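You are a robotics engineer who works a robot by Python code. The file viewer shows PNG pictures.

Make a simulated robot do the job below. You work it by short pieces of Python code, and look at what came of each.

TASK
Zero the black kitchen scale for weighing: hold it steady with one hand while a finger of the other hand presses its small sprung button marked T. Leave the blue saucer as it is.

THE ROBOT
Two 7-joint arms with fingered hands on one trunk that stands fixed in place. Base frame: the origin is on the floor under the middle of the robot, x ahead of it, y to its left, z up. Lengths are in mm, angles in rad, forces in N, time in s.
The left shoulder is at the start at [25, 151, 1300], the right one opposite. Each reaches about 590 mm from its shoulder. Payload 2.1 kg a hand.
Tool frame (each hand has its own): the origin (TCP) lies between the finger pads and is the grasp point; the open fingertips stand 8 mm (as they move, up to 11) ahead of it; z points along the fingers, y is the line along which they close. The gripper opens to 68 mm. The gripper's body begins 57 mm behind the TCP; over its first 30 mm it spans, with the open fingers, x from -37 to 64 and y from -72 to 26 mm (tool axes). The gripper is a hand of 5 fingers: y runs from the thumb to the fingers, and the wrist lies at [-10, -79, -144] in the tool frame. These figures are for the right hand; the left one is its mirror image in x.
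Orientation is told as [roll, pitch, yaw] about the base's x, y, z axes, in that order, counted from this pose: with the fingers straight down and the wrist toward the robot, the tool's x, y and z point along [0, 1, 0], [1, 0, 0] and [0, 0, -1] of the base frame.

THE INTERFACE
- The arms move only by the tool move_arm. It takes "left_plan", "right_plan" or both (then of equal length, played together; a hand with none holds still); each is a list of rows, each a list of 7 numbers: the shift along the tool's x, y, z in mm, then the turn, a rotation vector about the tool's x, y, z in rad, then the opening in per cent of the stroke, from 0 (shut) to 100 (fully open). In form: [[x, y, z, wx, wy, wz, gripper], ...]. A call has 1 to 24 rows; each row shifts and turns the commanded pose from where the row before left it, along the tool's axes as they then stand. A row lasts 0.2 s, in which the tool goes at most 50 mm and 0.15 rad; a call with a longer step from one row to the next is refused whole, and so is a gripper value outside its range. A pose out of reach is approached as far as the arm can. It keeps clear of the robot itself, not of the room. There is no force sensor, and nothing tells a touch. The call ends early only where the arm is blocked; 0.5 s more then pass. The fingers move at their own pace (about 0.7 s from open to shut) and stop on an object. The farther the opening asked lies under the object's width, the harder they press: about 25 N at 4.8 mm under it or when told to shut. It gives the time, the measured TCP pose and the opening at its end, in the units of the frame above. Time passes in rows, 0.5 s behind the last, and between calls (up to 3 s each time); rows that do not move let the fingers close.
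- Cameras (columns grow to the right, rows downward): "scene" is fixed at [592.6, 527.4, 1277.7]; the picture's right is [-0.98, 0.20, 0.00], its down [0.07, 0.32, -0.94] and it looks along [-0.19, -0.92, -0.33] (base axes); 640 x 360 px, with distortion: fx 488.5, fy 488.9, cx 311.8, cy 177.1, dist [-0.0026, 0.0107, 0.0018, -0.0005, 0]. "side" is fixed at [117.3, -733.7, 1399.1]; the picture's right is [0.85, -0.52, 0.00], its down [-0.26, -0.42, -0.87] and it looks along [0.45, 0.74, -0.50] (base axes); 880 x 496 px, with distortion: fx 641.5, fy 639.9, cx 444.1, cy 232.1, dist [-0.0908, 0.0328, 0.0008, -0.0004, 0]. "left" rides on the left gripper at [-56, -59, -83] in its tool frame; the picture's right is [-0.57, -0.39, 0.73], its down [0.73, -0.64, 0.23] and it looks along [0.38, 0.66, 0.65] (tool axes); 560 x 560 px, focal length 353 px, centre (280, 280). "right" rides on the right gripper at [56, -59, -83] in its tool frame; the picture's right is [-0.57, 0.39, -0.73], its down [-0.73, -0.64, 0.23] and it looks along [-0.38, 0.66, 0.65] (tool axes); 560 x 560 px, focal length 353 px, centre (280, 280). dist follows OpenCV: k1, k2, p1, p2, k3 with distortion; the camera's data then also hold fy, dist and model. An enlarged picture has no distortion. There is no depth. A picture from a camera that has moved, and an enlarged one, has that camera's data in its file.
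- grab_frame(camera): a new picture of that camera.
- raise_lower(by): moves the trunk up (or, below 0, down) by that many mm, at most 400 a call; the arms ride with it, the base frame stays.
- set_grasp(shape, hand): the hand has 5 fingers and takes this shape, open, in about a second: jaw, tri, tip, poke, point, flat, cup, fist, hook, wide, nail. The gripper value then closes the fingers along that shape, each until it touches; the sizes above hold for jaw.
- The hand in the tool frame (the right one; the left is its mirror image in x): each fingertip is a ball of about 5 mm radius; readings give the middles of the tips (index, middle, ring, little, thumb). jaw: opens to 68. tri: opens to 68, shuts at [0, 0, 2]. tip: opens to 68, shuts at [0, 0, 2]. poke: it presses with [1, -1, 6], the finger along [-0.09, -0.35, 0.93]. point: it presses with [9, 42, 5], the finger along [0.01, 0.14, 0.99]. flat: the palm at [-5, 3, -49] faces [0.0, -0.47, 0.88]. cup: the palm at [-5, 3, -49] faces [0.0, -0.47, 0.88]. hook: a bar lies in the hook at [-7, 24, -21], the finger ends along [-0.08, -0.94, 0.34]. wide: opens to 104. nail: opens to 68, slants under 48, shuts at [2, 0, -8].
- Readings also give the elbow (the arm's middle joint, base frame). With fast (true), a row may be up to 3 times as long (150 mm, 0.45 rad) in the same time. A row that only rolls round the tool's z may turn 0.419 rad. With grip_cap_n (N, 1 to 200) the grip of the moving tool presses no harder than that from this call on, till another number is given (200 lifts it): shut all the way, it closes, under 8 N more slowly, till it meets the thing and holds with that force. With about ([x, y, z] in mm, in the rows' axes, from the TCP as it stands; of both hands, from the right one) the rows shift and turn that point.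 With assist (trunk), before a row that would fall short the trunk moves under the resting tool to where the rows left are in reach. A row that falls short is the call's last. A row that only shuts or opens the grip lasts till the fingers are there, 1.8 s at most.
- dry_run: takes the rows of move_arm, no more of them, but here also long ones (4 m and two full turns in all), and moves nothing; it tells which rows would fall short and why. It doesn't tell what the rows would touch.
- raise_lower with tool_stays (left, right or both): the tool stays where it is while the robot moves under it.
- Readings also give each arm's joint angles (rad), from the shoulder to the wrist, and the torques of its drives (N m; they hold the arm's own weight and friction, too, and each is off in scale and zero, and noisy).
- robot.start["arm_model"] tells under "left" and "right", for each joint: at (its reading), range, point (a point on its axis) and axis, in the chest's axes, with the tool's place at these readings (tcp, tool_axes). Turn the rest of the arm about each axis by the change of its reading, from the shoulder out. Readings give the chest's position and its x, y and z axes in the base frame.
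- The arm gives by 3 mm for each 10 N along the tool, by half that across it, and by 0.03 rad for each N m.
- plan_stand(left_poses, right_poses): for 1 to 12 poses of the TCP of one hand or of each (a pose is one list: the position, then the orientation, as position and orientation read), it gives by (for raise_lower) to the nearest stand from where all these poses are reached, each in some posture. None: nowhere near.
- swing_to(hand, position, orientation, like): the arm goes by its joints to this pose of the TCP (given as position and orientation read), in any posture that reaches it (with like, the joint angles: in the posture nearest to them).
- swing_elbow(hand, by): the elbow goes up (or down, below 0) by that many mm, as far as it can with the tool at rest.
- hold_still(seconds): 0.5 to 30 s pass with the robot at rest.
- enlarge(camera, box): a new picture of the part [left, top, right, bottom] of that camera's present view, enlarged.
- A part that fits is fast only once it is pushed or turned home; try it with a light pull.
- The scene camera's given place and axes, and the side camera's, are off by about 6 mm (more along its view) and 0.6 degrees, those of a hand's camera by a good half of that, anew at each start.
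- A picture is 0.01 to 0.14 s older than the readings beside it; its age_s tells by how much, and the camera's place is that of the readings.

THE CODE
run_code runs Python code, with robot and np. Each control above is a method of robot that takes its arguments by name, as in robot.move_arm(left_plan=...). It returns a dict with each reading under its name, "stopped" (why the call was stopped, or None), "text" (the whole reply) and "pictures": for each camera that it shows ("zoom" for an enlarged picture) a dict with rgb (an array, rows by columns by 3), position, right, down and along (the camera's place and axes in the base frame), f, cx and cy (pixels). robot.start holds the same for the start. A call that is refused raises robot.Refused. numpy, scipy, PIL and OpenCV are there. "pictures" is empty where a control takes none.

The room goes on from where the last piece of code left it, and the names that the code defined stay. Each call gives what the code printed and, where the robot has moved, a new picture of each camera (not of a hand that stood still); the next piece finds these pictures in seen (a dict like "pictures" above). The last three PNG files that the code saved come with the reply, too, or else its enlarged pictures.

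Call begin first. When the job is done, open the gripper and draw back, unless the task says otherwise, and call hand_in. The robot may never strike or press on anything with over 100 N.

Request:
begin()

```text
The code runs in /workdir/runs/start0.
clock: 0.0
left_position: [298.4, -33.9, 1149.3]
left_orientation: [0.002, -0.001, 0.002]
left_gripper_width: 68.1
left_shape: jaw
left_fingertips: [[-4.3, 37.9, 2.2], [7.1, 39.4, 2.9], [17.9, 38.8, -0.3], [27.9, 36.3, -12.4], [0.0, -39.1, 0.8]]
left_joint angles: [1.178, 0.18, -1.227, 2.075, 0.6, -2.016, 1.461]
left_joint torques: [4.96, -0.63, 2.26, 0.99, -0.23, 0.06, -0.03]
left_elbow: [229.5, 166.6, 1219.1]
right_position: [211.0, -272.6, 1084.5]
right_orientation: [0.0, 0.001, 0.002]
right_gripper_width: 67.6
right_shape: jaw
right_fingertips: [[4.0, 38.3, 2.3], [-7.3, 39.8, 2.8], [-17.8, 38.3, 0.5], [-27.6, 36.9, -11.7], [0.1, -39.3, 1.0]]
right_joint angles: [-0.833, 0.806, 0.745, 2.508, 0.876, -1.183, 0.333]
right_joint torques: [-0.54, 2.18, 1.95, 1.02, -0.01, 0.2, 0.03]
right_elbow: [-67.5, -319.6, 1192.7]
trunk travel left (down, up): [-539.0, 364.0]
chest position: [9.3, -2.5, 1299.9]
chest axes: [[0.9996, 0.0, -0.0265], [0.0, 1.0, 0.0017], [0.0265, -0.0017, 0.9996]]
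at 0 s; pictures: scene, right, left, side
```

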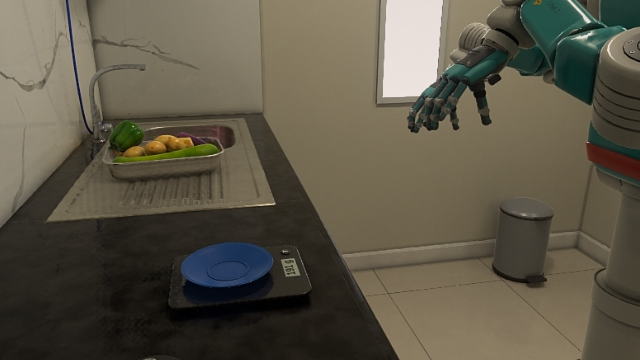

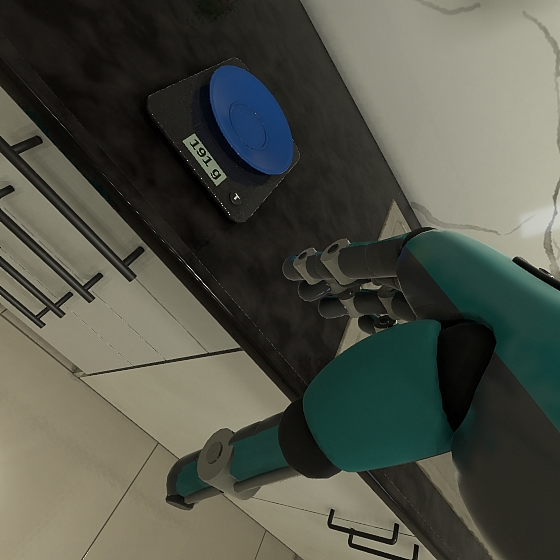

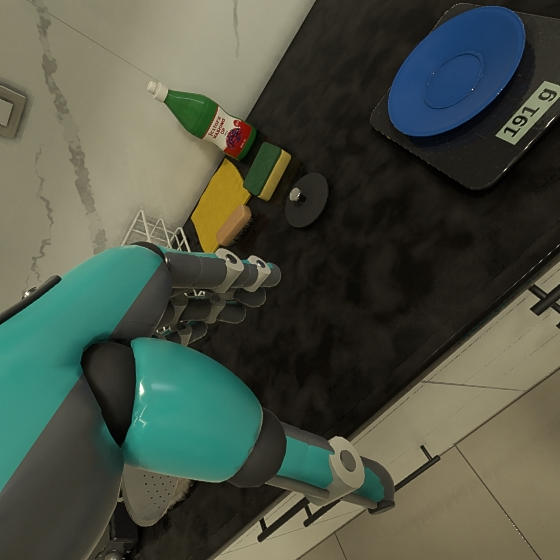

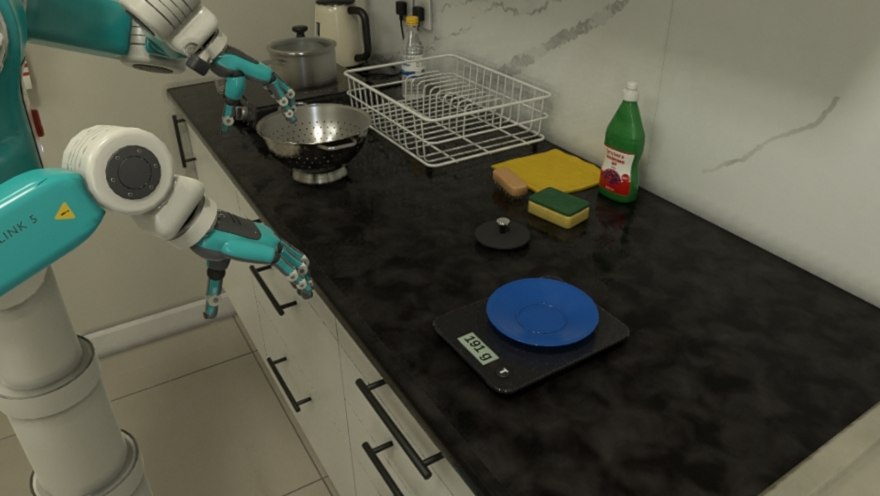

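```python
from PIL import Image
import cv2, json
S=robot.start
print(S.keys())
for k,p in S['pictures'].items():
    print(k,{a:(np.round(b,4).tolist() if a!='rgb' and not isinstance(b,str) else (b if isinstance(b,str) else b.shape)) for a,b in p.items()})
print(S['arm_model'])
Z={}
Z['side']=robot.enlarge(camera='side',box=[420,260,650,405])['pictures']['zoom']
Z['scene']=robot.enlarge(camera='scene',box=[155,225,325,325])['pictures']['zoom']
Z['right']=robot.enlarge(camera='right',box=[135,50,315,230])['pictures']['zoom']
for k,p in Z.items():
    print(k,{a:(np.round(b,4).tolist() if a!='rgb' and not isinstance(b,str) else (b if isinstance(b,str) else b.shape)) for a,b in p.items()})
```

```text
dict_keys(['stopped', 'text', 'clock', 'left_position', 'left_orientation', 'left_gripper_width', 'left_shape', 'left_fingertips', 'left_joint angles', 'left_joint torques', 'left_elbow', 'right_position', 'right_orientation', 'right_gripper_width', 'right_shape', 'right_fingertips', 'right_joint angles', 'right_joint torques', 'right_elbow', 'trunk travel left (down, up)', 'chest position', 'chest axes', 'pictures', 'arm_model'])
scene {'position': [592.6, 527.4, 1277.7], 'right': [-0.9796, 0.201, 0.0], 'down': [0.0664, 0.3234, -0.9439], 'along': [-0.1898, -0.9247, -0.3301], 'f': 488.5, 'cx': 311.8, 'cy': 177.1, 'fy': 488.9, 'dist': [-0.0026, 0.0107, 0.0018, -0.0005, 0.0], 'model': 'radial', 'age_s': 0.113, 'rgb': (360, 640, 3)}
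right {'position': [152.0, -216.4, 1167.5], 'right': [0.3874, -0.5651, 0.7284], 'down': [-0.6392, -0.7339, -0.2294], 'along': [0.6643, -0.3768, -0.6456], 'f': 353.0, 'cx': 280.0, 'cy': 280.0, 'age_s': 0.107, 'rgb': (560, 560, 3)}
left {'position': [240.4, -88.6, 1232.8], 'right': [-0.3865, -0.5662, -0.728], 'down': [-0.6406, 0.7327, -0.2298], 'along': [0.6636, 0.3776, -0.646], 'f': 353.0, 'cx': 280.0, 'cy': 280.0, 'age_s': 0.116, 'rgb': (560, 560, 3)}
side {'position': [117.3, -733.7, 1399.1], 'right': [0.852, -0.5236, 0.0], 'down': [-0.2608, -0.4243, -0.8672], 'along': [0.454, 0.7388, -0.498], 'f': 641.5, 'cx': 444.1, 'cy': 232.1, 'fy': 639.9, 'dist': [-0.0908, 0.0328, 0.0008, -0.0004, 0.0], 'model': 'radial', 'age_s': 0.115, 'rgb': (496, 880, 3)}
{'left': {'at': [1.17845, 0.17994, -1.22644, 2.07537, 0.60022, -2.01655, 1.46154], 'range': [[-1.15192, 2.96706], [-0.40143, 2.56563], [-2.56563, 2.56563], [0.03491, 2.51327], [-2.86234, 2.86234], [-2.00713, 2.00713], [-3.00197, 3.00197]], 'point': [[16.8, 93.9, 0.0], [16.8, 153.0, -0.1], [76.4, 164.7, -24.6], [222.7, 168.5, -75.5], [234.1, 103.3, -54.9], [207.9, -19.6, -0.2], [242.2, -19.7, -43.1]], 'axis': [[0.0, -1.0, 0.0017], [0.3801, 0.0015, 0.925], [-0.91, -0.1784, 0.3742], [-0.3019, -0.3336, -0.8931], [0.1913, 0.8965, -0.3996], [-0.7766, -0.1107, -0.6202], [-0.6241, 0.0006, 0.7814]], 'slides': [False, False, False, False, False, False, False], 'tcp': [291.1, -29.7, -141.7], 'tool_axes': [[-0.001, 1.0, -0.0015], [0.9996, 0.001, 0.0282], [0.0282, -0.0015, -0.9996]]}, 'right': {'at': [-0.83305, 0.80704, 0.74508, 2.50821, 0.87598, -1.18403, 0.33301], 'range': [[-1.15192, 2.96706], [-0.40143, 2.56563], [-2.56563, 2.56563], [0.03491, 2.51327], [-2.86234, 2.86234], [-2.00713, 2.00713], [-3.00197, 3.00197]], 'point': [[16.8, -89.5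, 0.3], [16.8, -148.7, 0.4], [-16.7, -196.0, -30.0], [-73.0, -318.5, -106.5], [-3.9, -319.3, -101.7], [122.1, -277.5, -67.5], [156.4, -277.6, -110.5]], 'axis': [[0.0, -1.0, 0.0017], [-0.6745, 0.0013, 0.7383], [-0.5107, -0.723, -0.4652], [-0.0654, -0.5069, 0.8595], [0.919, 0.3049, 0.2498], [0.2567, -0.9439, 0.2078], [0.6237, -0.0024, -0.7816]], 'slides': [False, False, False, False, False, False, False], 'tcp': [205.3, -268.0, -209.1], 'tool_axes': [[-0.0013, 1.0, -0.0041], [0.9996, 0.0014, 0.0277], [0.0277, -0.0041, -0.9996]]}}
side {'position': [117.3, -733.7, 1399.1], 'right': [0.852, -0.5236, 0.0], 'down': [-0.2608, -0.4243, -0.8672], 'along': [0.454, 0.7388, -0.498], 'f': 2157.1, 'cx': 129.0, 'cy': -94.2, 'age_s': 0.115, 'rgb': (497, 880, 3)}
scene {'position': [592.6, 527.4, 1277.7], 'right': [-0.9796, 0.201, 0.0], 'down': [0.0664, 0.3234, -0.9439], 'along': [-0.1898, -0.9247, -0.3301], 'f': 1752.8, 'cx': 577.3, 'cy': -171.3, 'age_s': 0.113, 'rgb': (358, 640, 3)}
right {'position': [152.0, -216.4, 1167.5], 'right': [0.3874, -0.5651, 0.7284], 'down': [-0.6392, -0.7339, -0.2294], 'along': [0.6643, -0.3768, -0.6456], 'f': 1098.2, 'cx': 451.1, 'cy': 715.6, 'age_s': 0.107, 'rgb': (560, 560, 3)}
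at 0 s; pictures: 002_zoom.png, 003_zoom.png, 004_zoom.png
```

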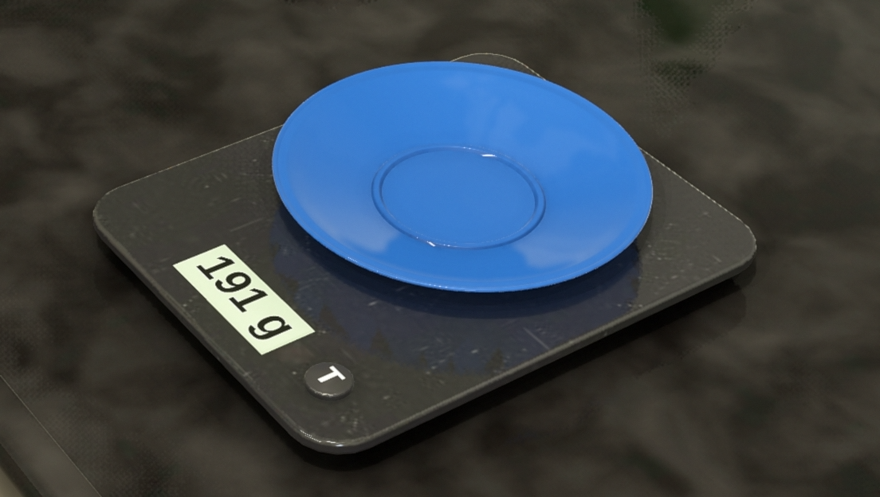

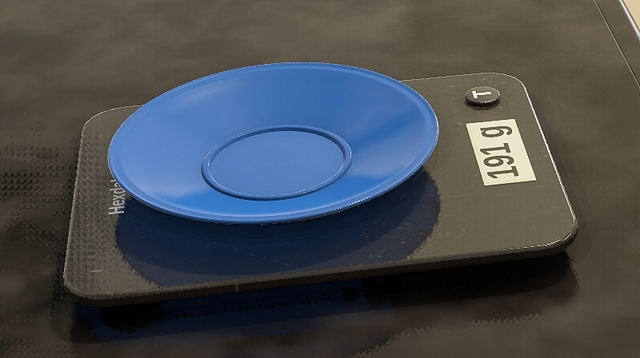

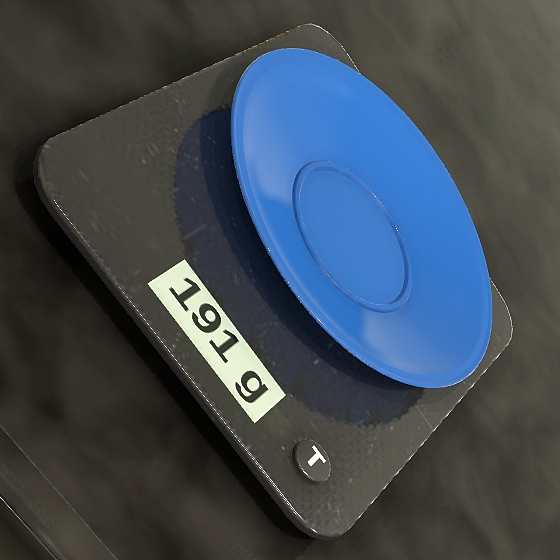

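```python
np.set_printoptions(precision=1,suppress=True,linewidth=160)
Z['left']=robot.enlarge(camera='left',box=[360,0,560,200])['pictures']['zoom']
def ray(p,uv):
    u,v=uv
    fx=p['f'];fy=p.get('fy',fx)
    if 'dist' in p and p['dist'] is not None:
        K=np.array([[fx,0,p['cx']],[0,fy,p['cy']],[0,0,1]])
        x,y=cv2.undistortPoints(np.array([[[u,v]]],float),K,np.array(p['dist'],float))[0,0]
    else:
        x=(u-p['cx'])/fx;y=(v-p['cy'])/fy
    d=x*np.array(p['right'])+y*np.array(p['down'])+np.array(p['along'])
    return np.array(p['position'],float),d/np.linalg.norm(d)
def tri(obs):
    A=np.zeros((3,3));b=np.zeros(3);R=[]
    for p,uv in obs:
        o,d=ray(p,uv);M=np.eye(3)-np.outer(d,d);A+=M;b+=M@o;R.append((o,M))
    X=np.linalg.solve(A,b)
    return X,np.array([np.linalg.norm(M@(X-o)) for o,M in R])
def onz(p,uv,z):
    o,d=ray(p,uv);return o+d*(z-o[2])/d[2]
def proj(p,X):
    d=np.array(X,float)-np.array(p['position'])
    c=np.array([d@np.array(p['right']),d@np.array(p['down']),d@np.array(p['along'])])
    fx=p['f'];fy=p.get('fy',fx)
    if 'dist' in p and p['dist'] is not None:
        K=np.array([[fx,0,p['cx']],[0,fy,p['cy']],[0,0,1]])
        return cv2.projectPoints(c[None],np.zeros(3),np.zeros(3),K,np.array(p['dist'],float))[0][0,0]
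    return np.array([p['cx']+fx*c[0]/c[2],p['cy']+fy*c[1]/c[2]])
pts={'T':dict(side=(329,377),scene=(482,94),right=(313,459)),
'dTL':dict(side=(224,245),scene=(484,186),right=(184,260)),
'dBL':dict(side=(173,265),scene=(535,180),right=(148,284)),
'dBR':dict(side=(262,354),scene=(513,120),right=(254,424)),
'dTR':dict(side=(314,331),scene=(467,124),right=(286,395)),
'sauc':dict(side=(459,196),scene=(277,163),right=(352,236))}
for n,o in pts.items():
    print(n,*tri([(Z[k],uv) for k,uv in o.items()]))
```

```text
T [ 485.2 -269.9  862.1] [ 3.5 10.2  8. ]
dTL [ 497.5 -184.   859. ] [2.9 9.6 7.7]
dBL [ 473.6 -183.9  859.1] [3.  9.5 7.6]
dBR [ 473.5 -244.8  859.1] [ 3.6 10.1  8.1]
dTR [ 496.9 -244.8  859.9] [ 3.3 10.6  8.5]
sauc [ 590.1 -214.3  865.6] [3.  9.8 7.6]
at 0 s; pictures: 005_zoom.png
```

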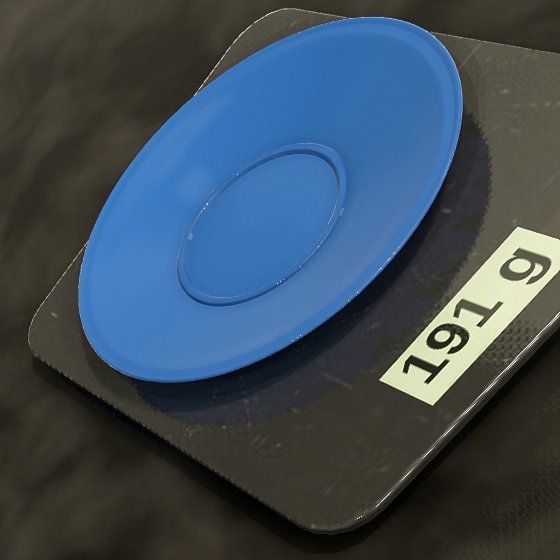

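```python
pts['dTL']['left']=(380,380);pts['dBL']['left']=(433,405);pts['dTR']['left']=(519,226)
for n in ['dTL','dBL','dTR']:
    o=pts[n]
    print(n,*tri([(Z[k],uv) for k,uv in o.items()]))
    for pair in [('left','right'),('side','right'),('side','left'),('scene','left'),('scene','right'),('scene','side')]:
        print('   ',pair,*tri([(Z[k],o[k]) for k in pair]))
z=859
print('side');
for uv in [(94,210),(110,190),(280,126),(455,58),(490,53),(530,68),(640,148),(750,232),(756,250),(740,266),(360,441),(330,446),(305,436),(100,228)]:print(uv,onz(Z['side'],uv,z))
print('right')
for uv in [(38,160),(50,139),(280,33),(310,23),(335,40),(510,310),(510,340),(345,530),(325,538),(305,522),(42,190)]:print(uv,onz(Z['right'],uv,z))
print('left')
for uv in [(30,330),(36,355),(310,522),(335,530),(360,520),(555,295),(290,8),(250,25)]:print(uv,onz(Z['left'],uv,z))
print('scene')
for uv in [(64,280),(82,125),(105,110),(490,73),(522,85),(577,222),(550,245),(90,300)]:print(uv,onz(Z['scene'],uv,z))
```

```text
dTL [ 497.2 -185.6  859.7] [ 3.1 10.6  6.5  3.2]
    ('left', 'right') [ 494.9 -188.4  867. ] [1.8 1.8]
    ('side', 'right') [ 495.1 -189.8  868. ] [0.5 0.5]
    ('side', 'left') [ 495.7 -187.6  864.9] [0.8 0.8]
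    ('scene', 'left') [ 495.4 -186.5  854.1] [6.3 6.3]
    ('scene', 'right') [ 496.6 -185.1  857.4] [8.5 8.5]
    ('scene', 'side') [ 496.9 -178.3  856.3] [5.3 5.3]
dBL [ 473.2 -185.6  859.8] [ 3.3 10.5  6.4  3.1]
    ('left', 'right') [ 471.1 -188.4  867. ] [1.9 1.9]
    ('side', 'right') [ 471.5 -189.8  868. ] [0.4 0.4]
    ('side', 'left') [ 471.9 -187.6  864.9] [1. 1.]
    ('scene', 'left') [ 471.1 -186.6  854.1] [6.1 6.1]
    ('scene', 'right') [ 472.6 -185.1  857.5] [8.4 8.4]
    ('scene', 'side') [ 473.  -178.1  856.5] [5.3 5.3]
dTR [ 496.4 -246.5  860.7] [ 3.6 11.7  7.1  3.4]
    ('left', 'right') [ 493.7 -248.6  868.8] [2.1 2.1]
    ('side', 'right') [ 494.5 -250.1  869.5] [0.5 0.5]
    ('side', 'left') [ 495.  -248.1  866.2] [1.1 1.1]
    ('scene', 'left') [ 494.7 -248.2  854. ] [6.9 6.9]
    ('scene', 'right') [ 495.9 -246.3  857.9] [9.4 9.4]
    ('scene', 'side') [ 496.6 -238.6  856.4] [5.9 5.9]
side
(94, 210) [ 468.5 -135.1  859. ]
(110, 190) [ 480.9 -127.2  859. ]
(280, 126) [ 565.8 -127.   859. ]
(455, 58) [ 662.4 -125.5  859. ]
(490, 53) [ 678.3 -130.6  859. ]
(530, 68) [ 685.8 -149.2  859. ]
(640, 148) [ 685.7 -219.2  859. ]
(750, 232) [ 683.8 -283.9  859. ]
(756, 250) [ 677.5 -293.3  859. ]
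(740, 266) [ 664.9 -297.1  859. ]
(360, 441) [ 481.2 -296.4  859. ]
(330, 446) [ 470.8 -292.8  859. ]
(305, 436) [ 466.2 -284.3  859. ]
(100, 228) [ 464.7 -146.3  859. ]
right
(38, 160) [ 475.3 -136.9  859. ]
(50, 139) [ 486.7 -132.6  859. ]
(280, 33) [ 653.  -132.6  859. ]
(310, 23) [ 680.1 -134.1  859. ]
(335, 40) [ 691.3 -145.1  859. ]
(510, 310) [ 696.6 -296.8  859. ]
(510, 340) [ 679.9 -307.6  859. ]
(345, 530) [ 486.8 -306.7  859. ]
(325, 538) [ 474.3 -302.5  859. ]
(305, 522) [ 470.8 -292.1  859. ]
(42, 190) [ 467.7 -145.7  859. ]
left
(30, 330) [ 681.5 -142.3  859. ]
(36, 355) [ 666.  -133.9  859. ]
(310, 522) [ 479.  -135.4  859. ]
(335, 530) [ 468.6 -137.6  859. ]
(360, 520) [ 463.7 -144.8  859. ]
(555, 295) [ 468.8 -234.3  859. ]
(290, 8) [ 668.  -306.5  859. ]
(250, 25) [ 683.4 -297.1  859. ]
scene
(64, 280) [ 676.  -130.3  859. ]
(82, 125) [ 676.6 -265.1  859. ]
(105, 110) [ 666.3 -278.5  859. ]
(490, 73) [ 473.1 -279.5  859. ]
(522, 85) [ 459.2 -263.1  859. ]
(577, 222) [ 457.6 -131.   859. ]
(550, 245) [ 472.7 -115.5  859. ]
(90, 300) [ 664.6 -113.4  859. ]
at 0 s; pictures: none, as the robot has not moved
```

```python
def show(p,name,gamma=0.5,scale=1):
    im=(255*(p['rgb']/255.)**gamma).astype(np.uint8)
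    if scale!=1: im=cv2.resize(im,None,fx=scale,fy=scale,interpolation=cv2.INTER_CUBIC)
    Image.fromarray(im).save(name)
a=robot.enlarge(camera='scene',box=[220,265,326,325])['pictures']['zoom']
b=robot.enlarge(camera='side',box=[425,310,571,405])['pictures']['zoom']
c=robot.enlarge(camera='left',box=[440,110,540,210])['pictures']['zoom']
show(a,'a.png',0.55,1.5);show(b,'b.png',0.55);show(c,'c.png',0.55,1.5)
```

```text
at 0 s; pictures: a.png, b.png, c.png
```

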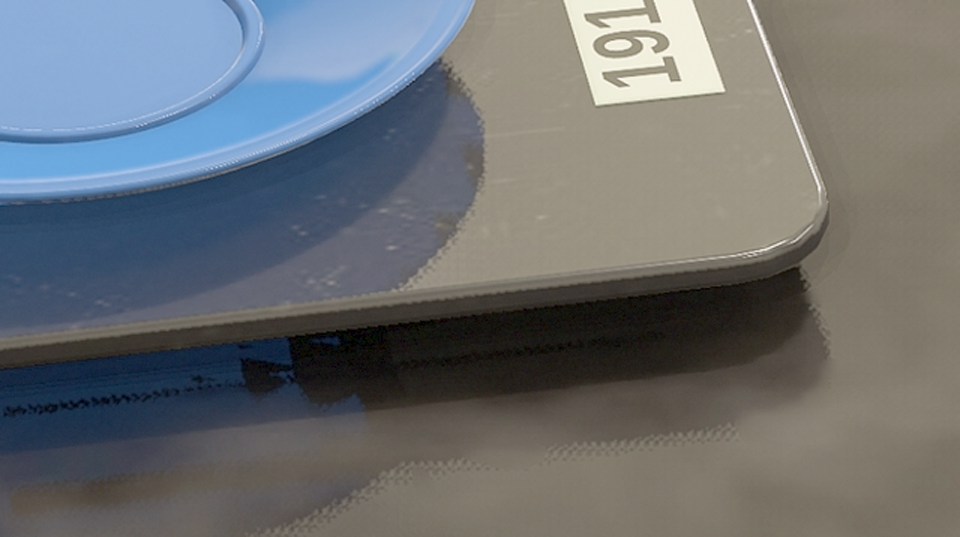

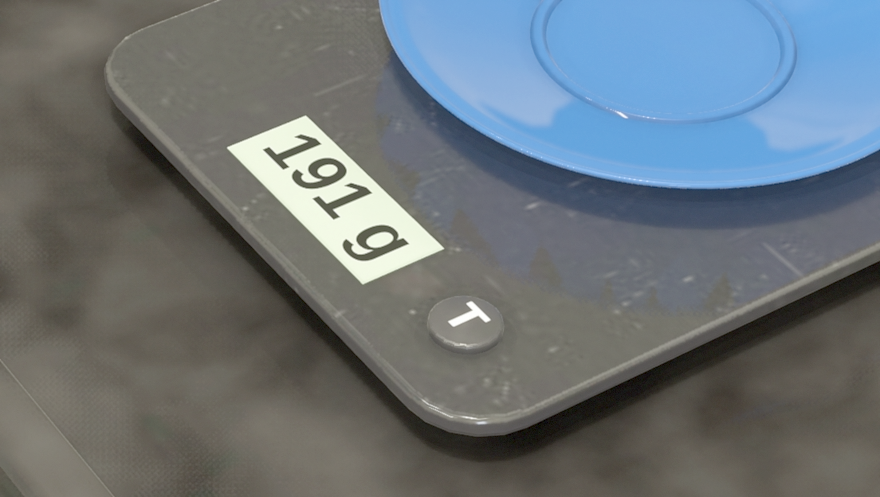

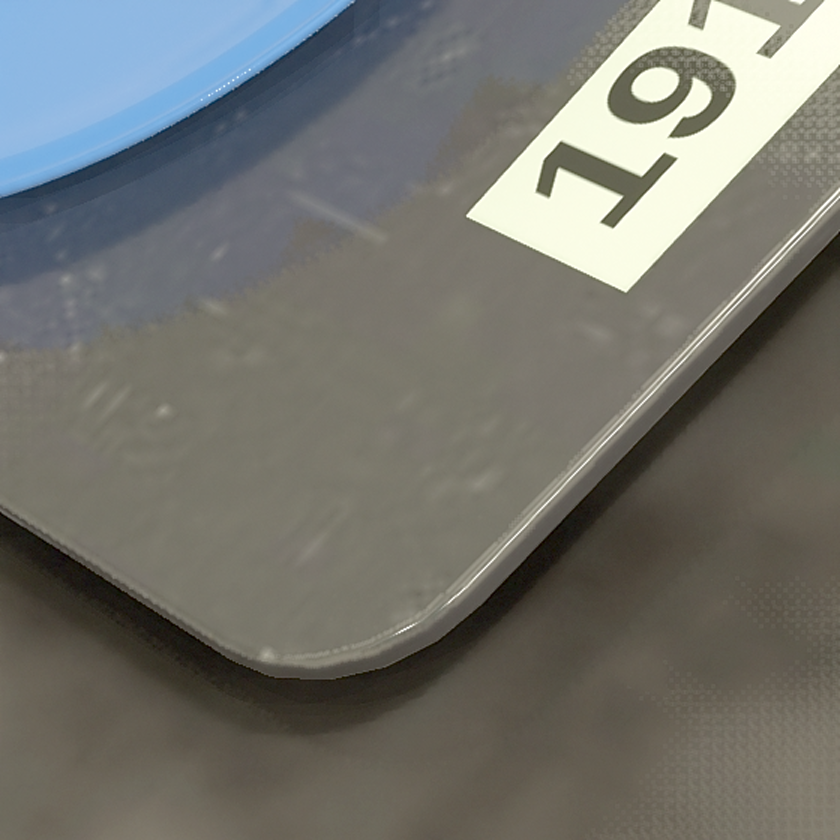

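```python
from scipy.spatial.transform import Rotation as Rot
R0=np.array([[0,1,0],[1,0,0],[0,0,-1]],float).T
def rpy2R(o): return Rot.from_euler('xyz',o).as_matrix()@R0
def R2rpy(R): return Rot.from_matrix(R@R0.T).as_euler('xyz')
P=S['pictures']
for uv in [(300,290),(380,385),(465,485)]: print('counter edge',onz(P['side'],uv,850))
for uv in [(300,180),(350,270),(395,355)]: print('counter edge',onz(P['scene'],uv,845))
for pitch in [0,-0.3,-0.6,-0.9]:
  for yaw in [-0.3,-0.6,-0.9]:
    r=robot.plan_stand(left_poses=[[485,-150,872,0,pitch,yaw]])
    print(pitch,yaw,{k:v for k,v in r.items() if k not in('pictures','text')}, rpy2R([0,pitch,yaw])[:,2].round(2).tolist())
print(r['text'])
r=robot.plan_stand(right_poses=[[483,-273,872,0,0,0.3]]);print(r['text'])
```

```text
counter edge [343.8  45.4 850. ]
counter edge [ 355.  -197.7  850. ]
counter edge [ 362.7 -375.3  850. ]
counter edge [ 379.  -668.3  845. ]
counter edge [ 377.  -192.7  845. ]
counter edge [378.8  30.4 845. ]
0 -0.3 {'stopped': None, 'by': None} [0.0, 0.0, -1.0]
0 -0.6 {'stopped': None, 'by': None} [0.0, 0.0, -1.0]
0 -0.9 {'stopped': None, 'by': None} [0.0, 0.0, -1.0]
-0.3 -0.3 {'stopped': None, 'by': None} [0.28, -0.09, -0.96]
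-0.3 -0.6 {'stopped': None, 'by': None} [0.24, -0.17, -0.96]
-0.3 -0.9 {'stopped': None, 'by': None} [0.18, -0.23, -0.96]
-0.6 -0.3 {'stopped': None, 'by': -400.0} [0.54, -0.17, -0.83]
-0.6 -0.6 {'stopped': None, 'by': -400.0} [0.47, -0.32, -0.83]
-0.6 -0.9 {'stopped': None, 'by': -400.0} [0.35, -0.44, -0.83]
-0.9 -0.3 {'stopped': None, 'by': -400.0} [0.75, -0.23, -0.62]
-0.9 -0.6 {'stopped': None, 'by': -400.0} [0.65, -0.44, -0.62]
-0.9 -0.9 {'stopped': None, 'by': -400.0} [0.49, -0.61, -0.62]
by: -400.0
by: -300.0
at 0 s; pictures: scene, side
```

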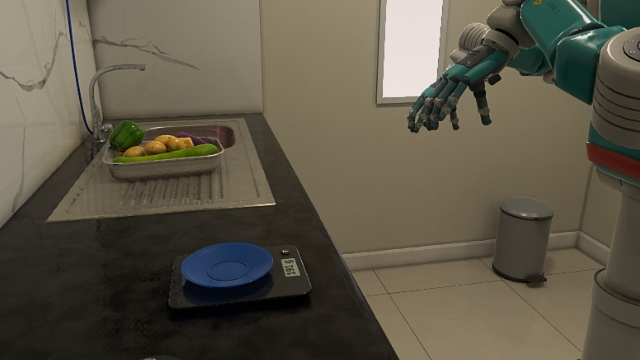

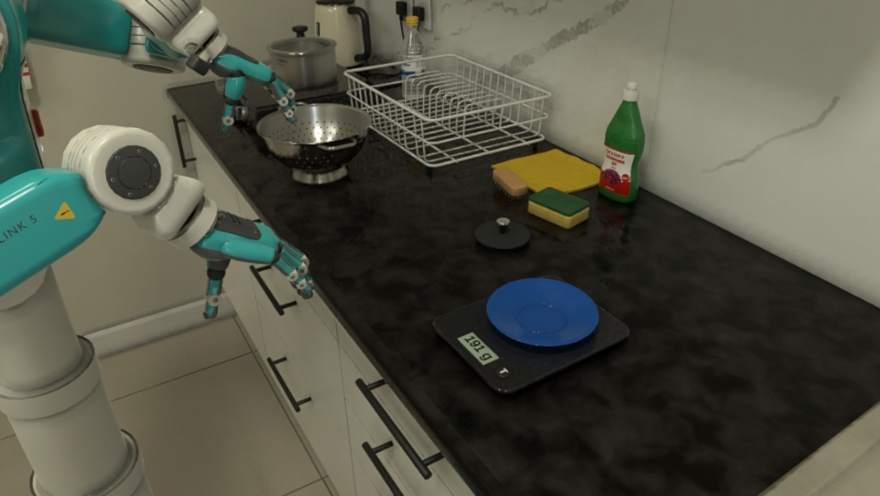

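```python
def st(r,full=False):
    global last
    last=r
    print('stopped:',r['stopped'],'t',r.get('clock'))
    for h in('left','right'):
        print(h,r.get(h+'_position'),r.get(h+'_orientation'),r.get(h+'_shape'),r.get(h+'_gripper_width'),'elbow',r.get(h+'_elbow'))
        print('    q',r.get(h+'_joint angles'),'tau',r.get(h+'_joint torques'))
        if full: print('    tips',r.get(h+'_fingertips'))
    print('chest',r.get('chest position'),r.get('chest axes'),r.get('trunk travel left (down, up)'))
r=robot.raise_lower(by=-150,tool_stays='both');st(r);print(r['text'])
```

```text
stopped: None t 0.8
left [298.7, -33.9, 1149.4] [0.003, 0.001, 0.002] jaw 68.1 elbow [232.1, 166.3, 1223.0]
    q [1.203, 0.182, -1.232, 2.075, 0.627, -2.014, 1.477] tau [4.54, -0.19, 2.14, 1.16, -0.28, 0.04, 0.01]
right [211.0, -273.0, 1084.3] [0.0, 0.001, 0.002] jaw 67.6 elbow [-68.3, -318.0, 1191.0]
    q [-0.833, 0.812, 0.763, 2.512, 0.892, -1.194, 0.333] tau [-0.93, 1.86, 2.1, 0.75, 0.05, 0.28, 0.0]
chest [8.4, -2.1, 1296.3] [[0.9996, 0.0, -0.0272], [0.0, 1.0, 0.0017], [0.0272, -0.0017, 0.9996]] [-534.0, 370.0]
clock: 0.8
left_position: [298.7, -33.9, 1149.4]
left_orientation: [0.003, 0.001, 0.002]
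left_gripper_width: 68.1
left_shape: jaw
left_fingertips: [[-4.3, 37.9, 2.2], [7.1, 39.4, 2.9], [17.9, 38.8, -0.3], [27.9, 36.3, -12.4], [0.0, -39.1, 0.8]]
left_joint angles: [1.203, 0.182, -1.232, 2.075, 0.627, -2.014, 1.477]
left_joint torques: [4.54, -0.19, 2.14, 1.16, -0.28, 0.04, 0.01]
left_elbow: [232.1, 166.3, 1223.0]
right_position: [211.0, -273.0, 1084.3]
right_orientation: [0.0, 0.001, 0.002]
right_gripper_width: 67.6
right_shape: jaw
right_fingertips: [[4.0, 38.3, 2.3], [-7.3, 39.8, 2.8], [-17.8, 38.3, 0.5], [-27.6, 36.9, -11.7], [0.1, -39.3, 1.0]]
right_joint angles: [-0.833, 0.812, 0.763, 2.512, 0.892, -1.194, 0.333]
right_joint torques: [-0.93, 1.86, 2.1, 0.75, 0.05, 0.28, 0.0]
right_elbow: [-68.3, -318.0, 1191.0]
right hand out of reach, approached as far as the arm can: row 1
trunk travel left (down, up): [-534.0, 370.0]
chest position: [8.4, -2.1, 1296.3]
chest axes: [[0.9996, 0.0, -0.0272], [0.0, 1.0, 0.0017], [0.0272, -0.0017, 0.9996]]
at 1 s; pictures: scene, side
```

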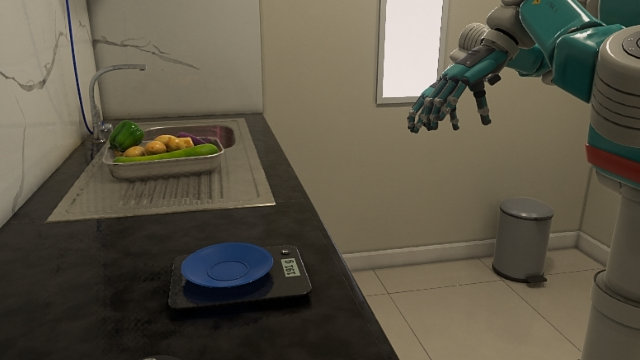

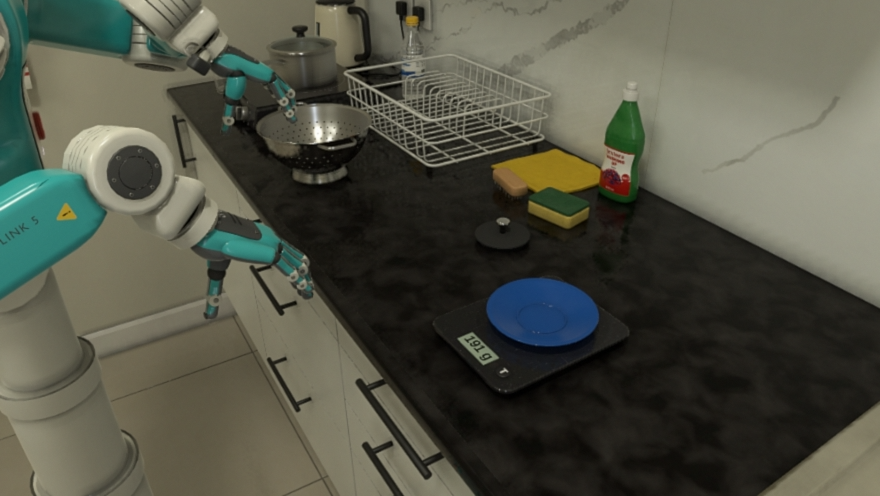

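```python
def pose(h):
    return np.array(last[h+'_position'],float),rpy2R(last[h+'_orientation'])
def rows(p0,Ra,p1,Rb,g,n=None,step=30,ang=0.1):
    rv=Rot.from_matrix(Ra.T@Rb).as_rotvec()
    if n is None: n=max(1,int(np.ceil(np.linalg.norm(p1-p0)/step)),int(np.ceil(np.linalg.norm(rv)/ang)))
    out=[];R=Ra.copy();dR=Rot.from_rotvec(rv/n).as_matrix()
    for i in range(n):
        out.append([*map(float,R.T@((p1-p0)/n)),*map(float,rv/n),g]);R=R@dR
    return out
G={'left':100,'right':100}
def plan(left=None,right=None,step=30,ang=0.1):
    T={h:t for h,t in(('left',left),('right',right)) if t is not None}
    def mk(h,n=None):
        p0,Ra=pose(h);p1,o=T[h]
        Rb=Ra if o is None else (rpy2R(o) if np.ndim(o)==1 else o)
        return rows(p0,Ra,np.array(p1,float),Rb,G[h],n,step,ang)
    n=max(len(mk(h)) for h in T)
    return {h+'_plan':mk(h,n) for h in T}
def go(left=None,right=None,step=30,ang=0.1,**k):
    r=robot.move_arm(**plan(left,right,step,ang),**k);st(r)
    for l in r['text'].split('\n'):
        if ':' not in l or not l.startswith(('left_','right_','clock','chest','trunk travel')): print('  !!',l)
    return r
pl=plan(left=([380,40,1150],[0,-0.5,-0.5]),right=([380,-300,1110],[0,-0.3,0.2]))
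print(robot.dry_run(**pl)['text'])
```

```text
every row is in reach
left fingertips at the last pose, as now bent (base frame): [[407.0, 22.0, 1168.0], [413.0, 31.0, 1167.0], [417.0, 41.0, 1170.0], [415.0, 54.0, 1180.0], [349.0, 58.0, 1132.0]]
right fingertips at the last pose, as now bent (base frame): [[414.0, -287.0, 1120.0], [418.0, -297.0, 1120.0], [419.0, -308.0, 1123.0], [415.0, -319.0, 1133.0], [343.0, -305.0, 1098.0]]
at 1 s; pictures: scene, side
```

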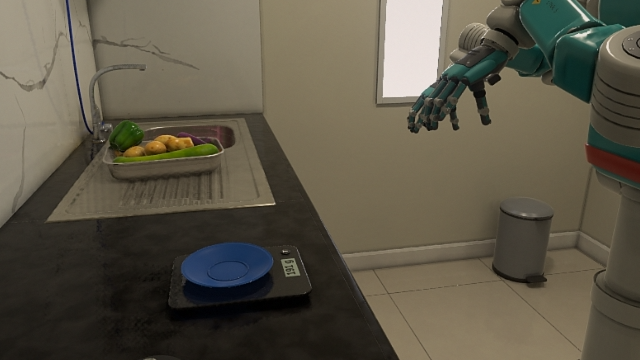

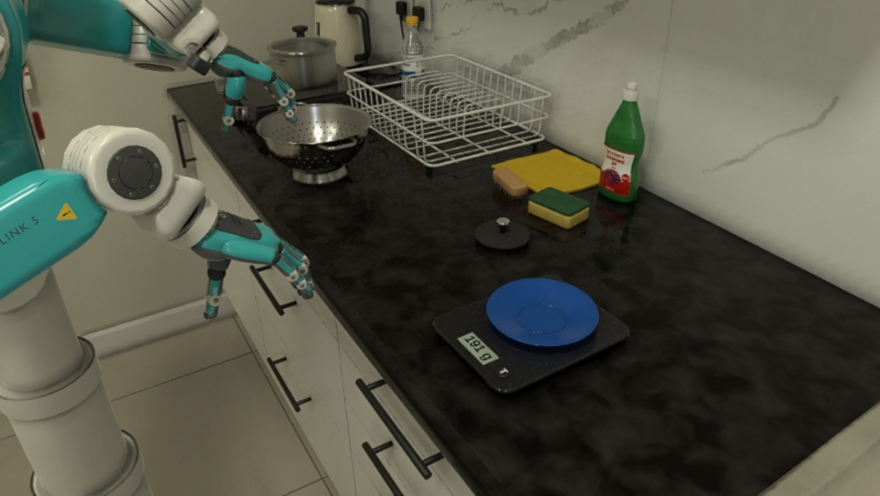

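```python
r=go(left=([380,40,1150],[0,-0.5,-0.5]),right=([380,-300,1110],[0,-0.3,0.2]))
r=robot.raise_lower(by=-110);st(r)
```

```text
stopped: None t 3.6
left [380.2, 39.9, 1149.8] [0.0, -0.497, -0.496] jaw 68.1 elbow [171.7, 297.5, 1226.3]
    q [1.124, 0.853, -1.286, 2.164, 0.353, -0.904, 1.049] tau [4.67, 0.33, 2.57, 0.73, -0.2, 0.23, -0.05]
right [381.7, -297.5, 1111.3] [-0.003, -0.296, 0.2] jaw 67.6 elbow [62.6, -356.3, 1218.6]
    q [0.183, 1.222, -0.162, 1.775, 1.168, -0.7, 0.075] tau [3.07, 4.1, 2.5, 0.5, -0.01, 0.22, 0.06]
chest [9.2, -1.5, 1293.9] [[0.9996, 0.0001, -0.0285], [-0.0001, 1.0, 0.001], [0.0285, -0.001, 0.9996]] [-534.0, 370.0]
  !! left joints allow a turn about the tool's z of: [0.524, -2.094]
  !! right joints allow a turn about the tool's z of: [3.142, -1.92]
stopped: None t 5.6
left [379.4, 41.4, 1042.3] [0.001, -0.499, -0.498] jaw 68.1 elbow [160.7, 279.9, 1061.6]
    q [0.752, 0.712, -0.815, 2.208, 0.407, -1.049, 0.686] tau [3.93, 1.58, 1.95, 1.29, -0.25, 0.32, 0.01]
right [379.0, -296.6, 1001.4] [-0.003, -0.296, 0.2] jaw 67.6 elbow [61.9, -359.3, 1122.4]
    q [0.112, 1.292, -0.126, 1.82, 1.178, -0.635, 0.127] tau [3.09, 4.12, 2.52, 0.36, -0.03, 0.2, 0.0]
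chest [15.3, -1.1, 1184.7] [[0.9983, 0.0001, -0.0577], [0.0, 1.0, 0.0011], [0.0577, -0.0011, 0.9983]] [-424.0, 480.0]
at 6 s; pictures: scene, right, left, side
```

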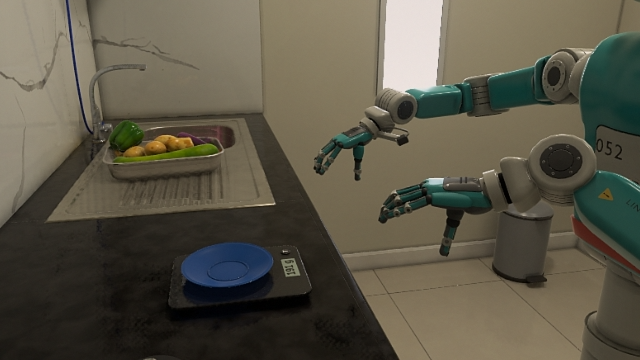

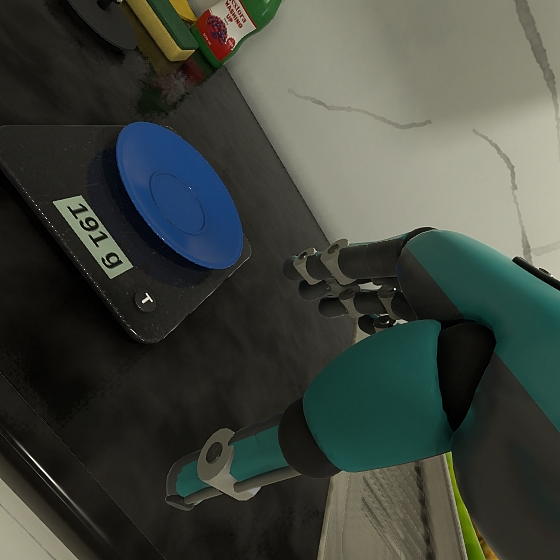

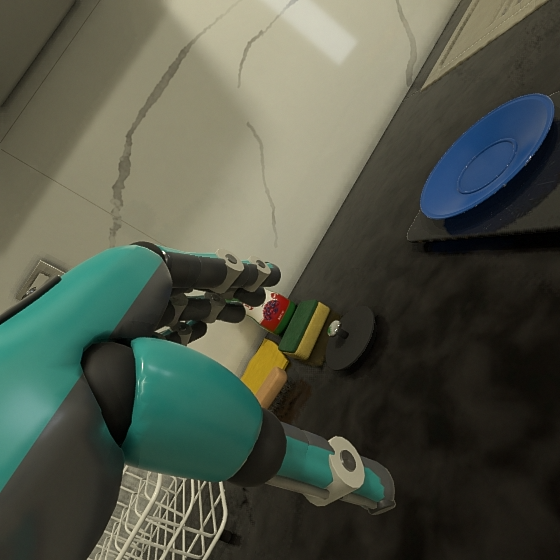

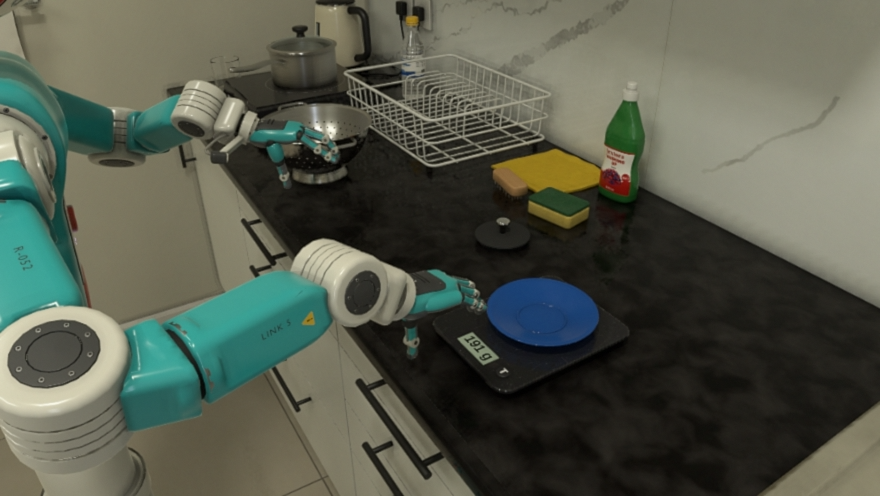

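```python
Z['right2']=robot.enlarge(camera='right',box=[30,180,200,350])['pictures']['zoom']
Z['left2']=robot.enlarge(camera='left',box=[400,120,560,280])['pictures']['zoom']
show(Z['right2'],'a.png',0.7);show(Z['left2'],'b.png',0.5,1.5)
for x,y in [(485,-150),(460,-135),(445,-125)]:
 for pitch in [0,-0.3,-0.6]:
  for yaw in [-0.6]:
    r=robot.plan_stand(left_poses=[[x,y,872,0,pitch,yaw]])
    print(x,y,pitch,yaw,r['by'])
for pitch in [0,-0.2,-0.35]:
    print(pitch,robot.plan_stand(right_poses=[[483,-273,872,0,pitch,0.2]])['by'])
```

```text
485 -150 0 -0.6 None
485 -150 -0.3 -0.6 None
485 -150 -0.6 -0.6 -300.0
460 -135 0 -0.6 None
460 -135 -0.3 -0.6 -200.0
460 -135 -0.6 -0.6 -300.0
445 -125 0 -0.6 -200.0
445 -125 -0.3 -0.6 -200.0
445 -125 -0.6 -0.6 -200.0
0 -200.0
-0.2 -200.0
-0.35 -200.0
at 6 s; pictures: scene, side, a.png, b.png
```

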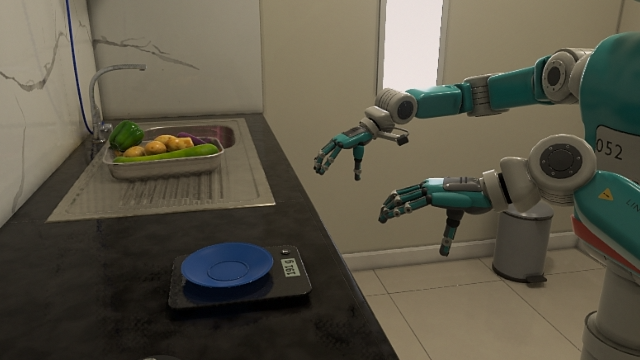

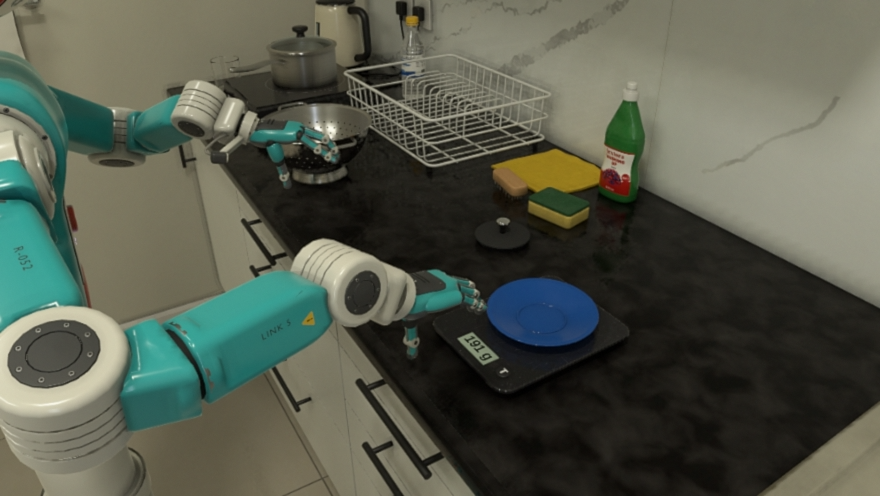

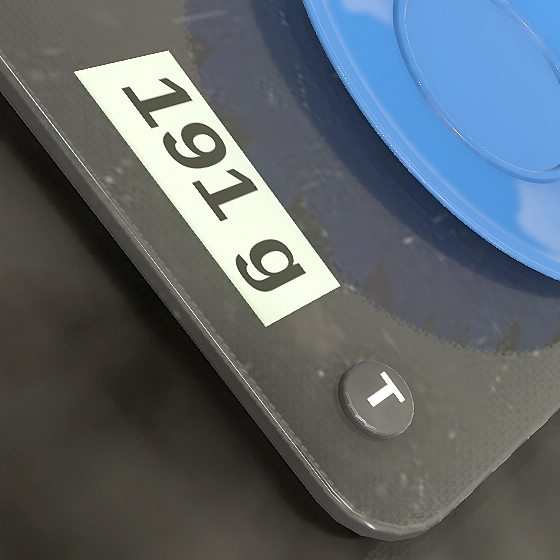

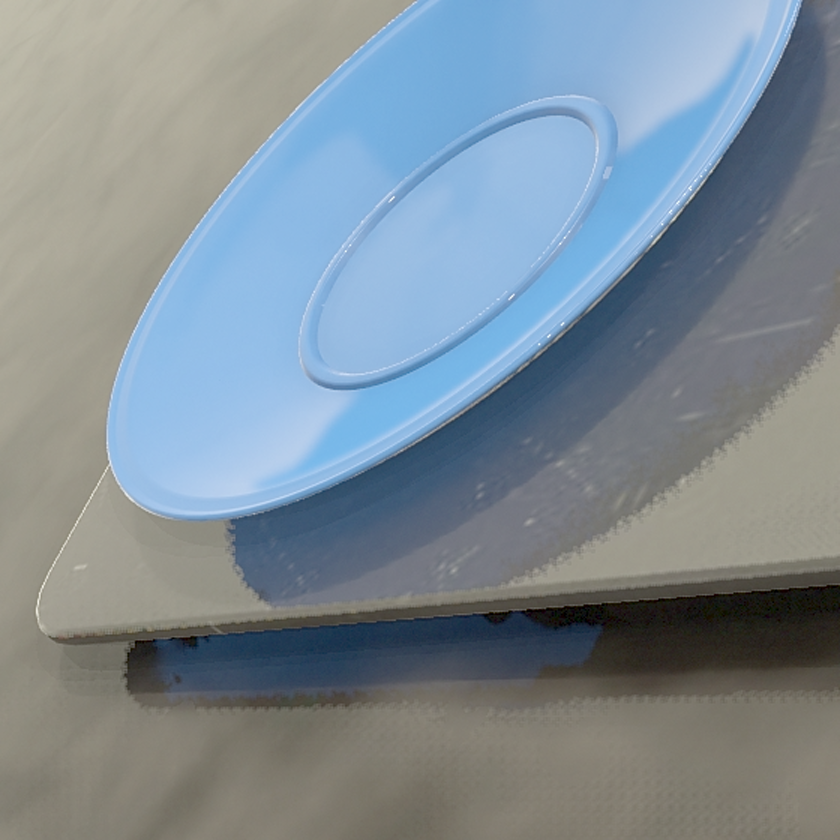

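```python
pts['T']['right2']=(379,398);pts['dTL']['right2']=(168,51);pts['dBL']['right2']=(74,70);pts['dBR']['right2']=(267,326);pts['dTR']['right2']=(341,287)
for n in ['T','dTL','dBL','dBR','dTR']:
    o=pts[n]
    print(n,*tri([(Z[k],uv) for k,uv in o.items() if k!='scene']),'| right only',*tri([(Z[k],o[k]) for k in('right','right2')]))
r=robot.raise_lower(by=-170,tool_stays='both');st(r);print([l for l in r['text'].split('\n') if 'reach' in l])
```

```text
T [ 482.9 -274.2  870.2] [0.5 1.3 1.8] | right only [ 464.5 -271.9  887.3] [0.9 0.9]
dTL [ 495.5 -188.3  866.2] [0.3 2.  1.7 0.6] | right only [ 488.3 -190.3  873.5] [0.8 0.8]
dBL [ 471.7 -188.2  866.3] [0.6 2.1 1.8 0.9] | right only [ 463.1 -190.6  875.6] [0.6 0.6]
dBR [ 471.2 -249.3  867.8] [0.4 1.  1.3] | right only [ 459.4 -249.   879.4] [0.4 0.4]
dTR [ 494.8 -249.   867.5] [0.5 2.2 2.1 0.6] | right only [ 483.2 -249.2  878.8] [1. 1.]
stopped: None t 8.6
left [379.2, 41.6, 1042.7] [0.001, -0.499, -0.498] jaw 68.1 elbow [240.4, 255.9, 980.5]
    q [1.428, 0.555, -0.604, 2.173, 0.908, -1.593, 0.684] tau [4.69, 0.77, 1.67, 0.55, -0.31, 0.33, 0.01]
right [377.7, -296.9, 1002.9] [-0.003, -0.296, 0.2] jaw 67.6 elbow [71.7, -367.4, 1058.7]
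    q [0.229, 1.733, 0.237, 1.843, 1.696, -0.904, 0.145] tau [2.19, 4.17, 2.42, -0.11, -0.05, 0.36, 0.06]
chest [32.7, -0.3, 1017.0] [[0.9907, 0.0002, -0.1364], [0.0, 1.0, 0.0012], [0.1364, -0.0012, 0.9907]] [-254.0, 650.0]
[]
at 9 s; pictures: scene, side
```

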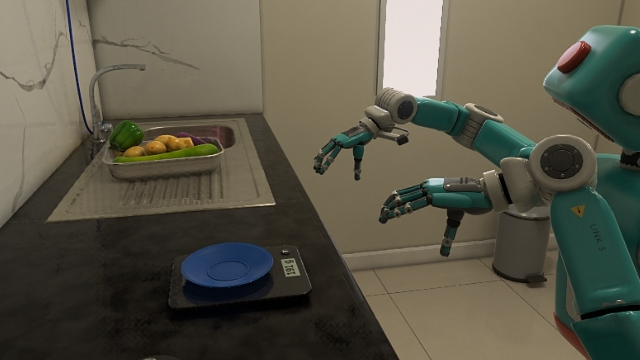

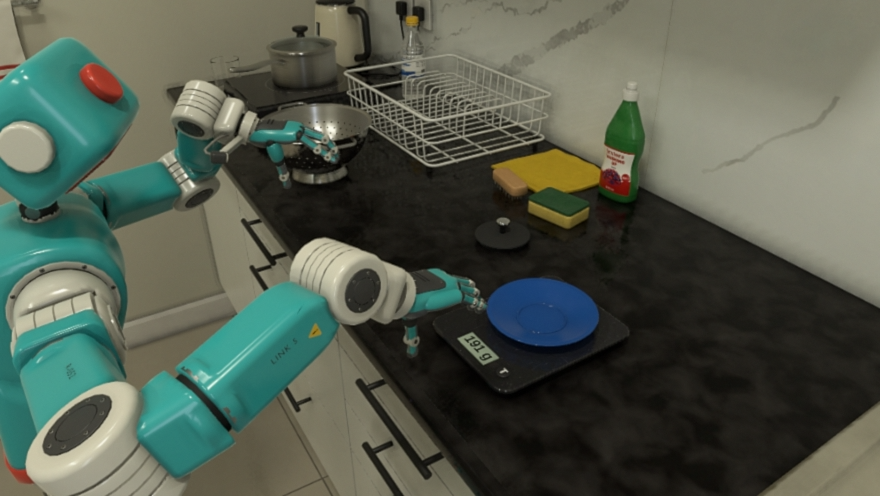

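```python
r=robot.set_grasp(shape='poke',hand='right');
r=robot.set_grasp(shape='flat',hand='left');st(r,True)
a=robot.enlarge(camera='scene',box=[290,80,530,260])['pictures']['zoom'];show(a,'a.png',0.8,1.5)
```

```text
stopped: None t 11.1
left [379.4, 41.6, 1041.9] [0.001, -0.499, -0.498] flat 0.0 elbow [240.4, 254.7, 982.0]
    q [1.426, 0.557, -0.606, 2.175, 0.906, -1.592, 0.682] tau [4.87, 0.43, 1.91, 0.25, -0.26, 0.3, -0.02]
    tips [[-6.2, 62.3, -14.1], [7.1, 67.7, -11.6], [21.9, 59.2, -11.6], [34.3, 47.9, -21.0], [-31.8, 33.5, -30.5]]
right [378.5, -297.0, 1001.0] [-0.003, -0.296, 0.2] poke 0.0 elbow [69.0, -364.5, 1056.0]
    q [0.225, 1.731, 0.237, 1.843, 1.695, -0.902, 0.145] tau [2.36, 4.52, 2.68, -0.37, 0.02, 0.27, 0.03]
    tips [[1.4, 0.8, 1.6], [-6.6, -2.1, -30.2], [-16.4, -4.8, -37.0], [-25.5, -6.0, -41.7], [4.5, -2.0, -27.6]]
chest [32.7, -0.4, 1017.0] [[0.9907, 0.0002, -0.1363], [0.0, 1.0, 0.0012], [0.1363, -0.0012, 0.9907]] [-254.0, 650.0]
at 11 s; pictures: scene, right, left, side, a.png
```

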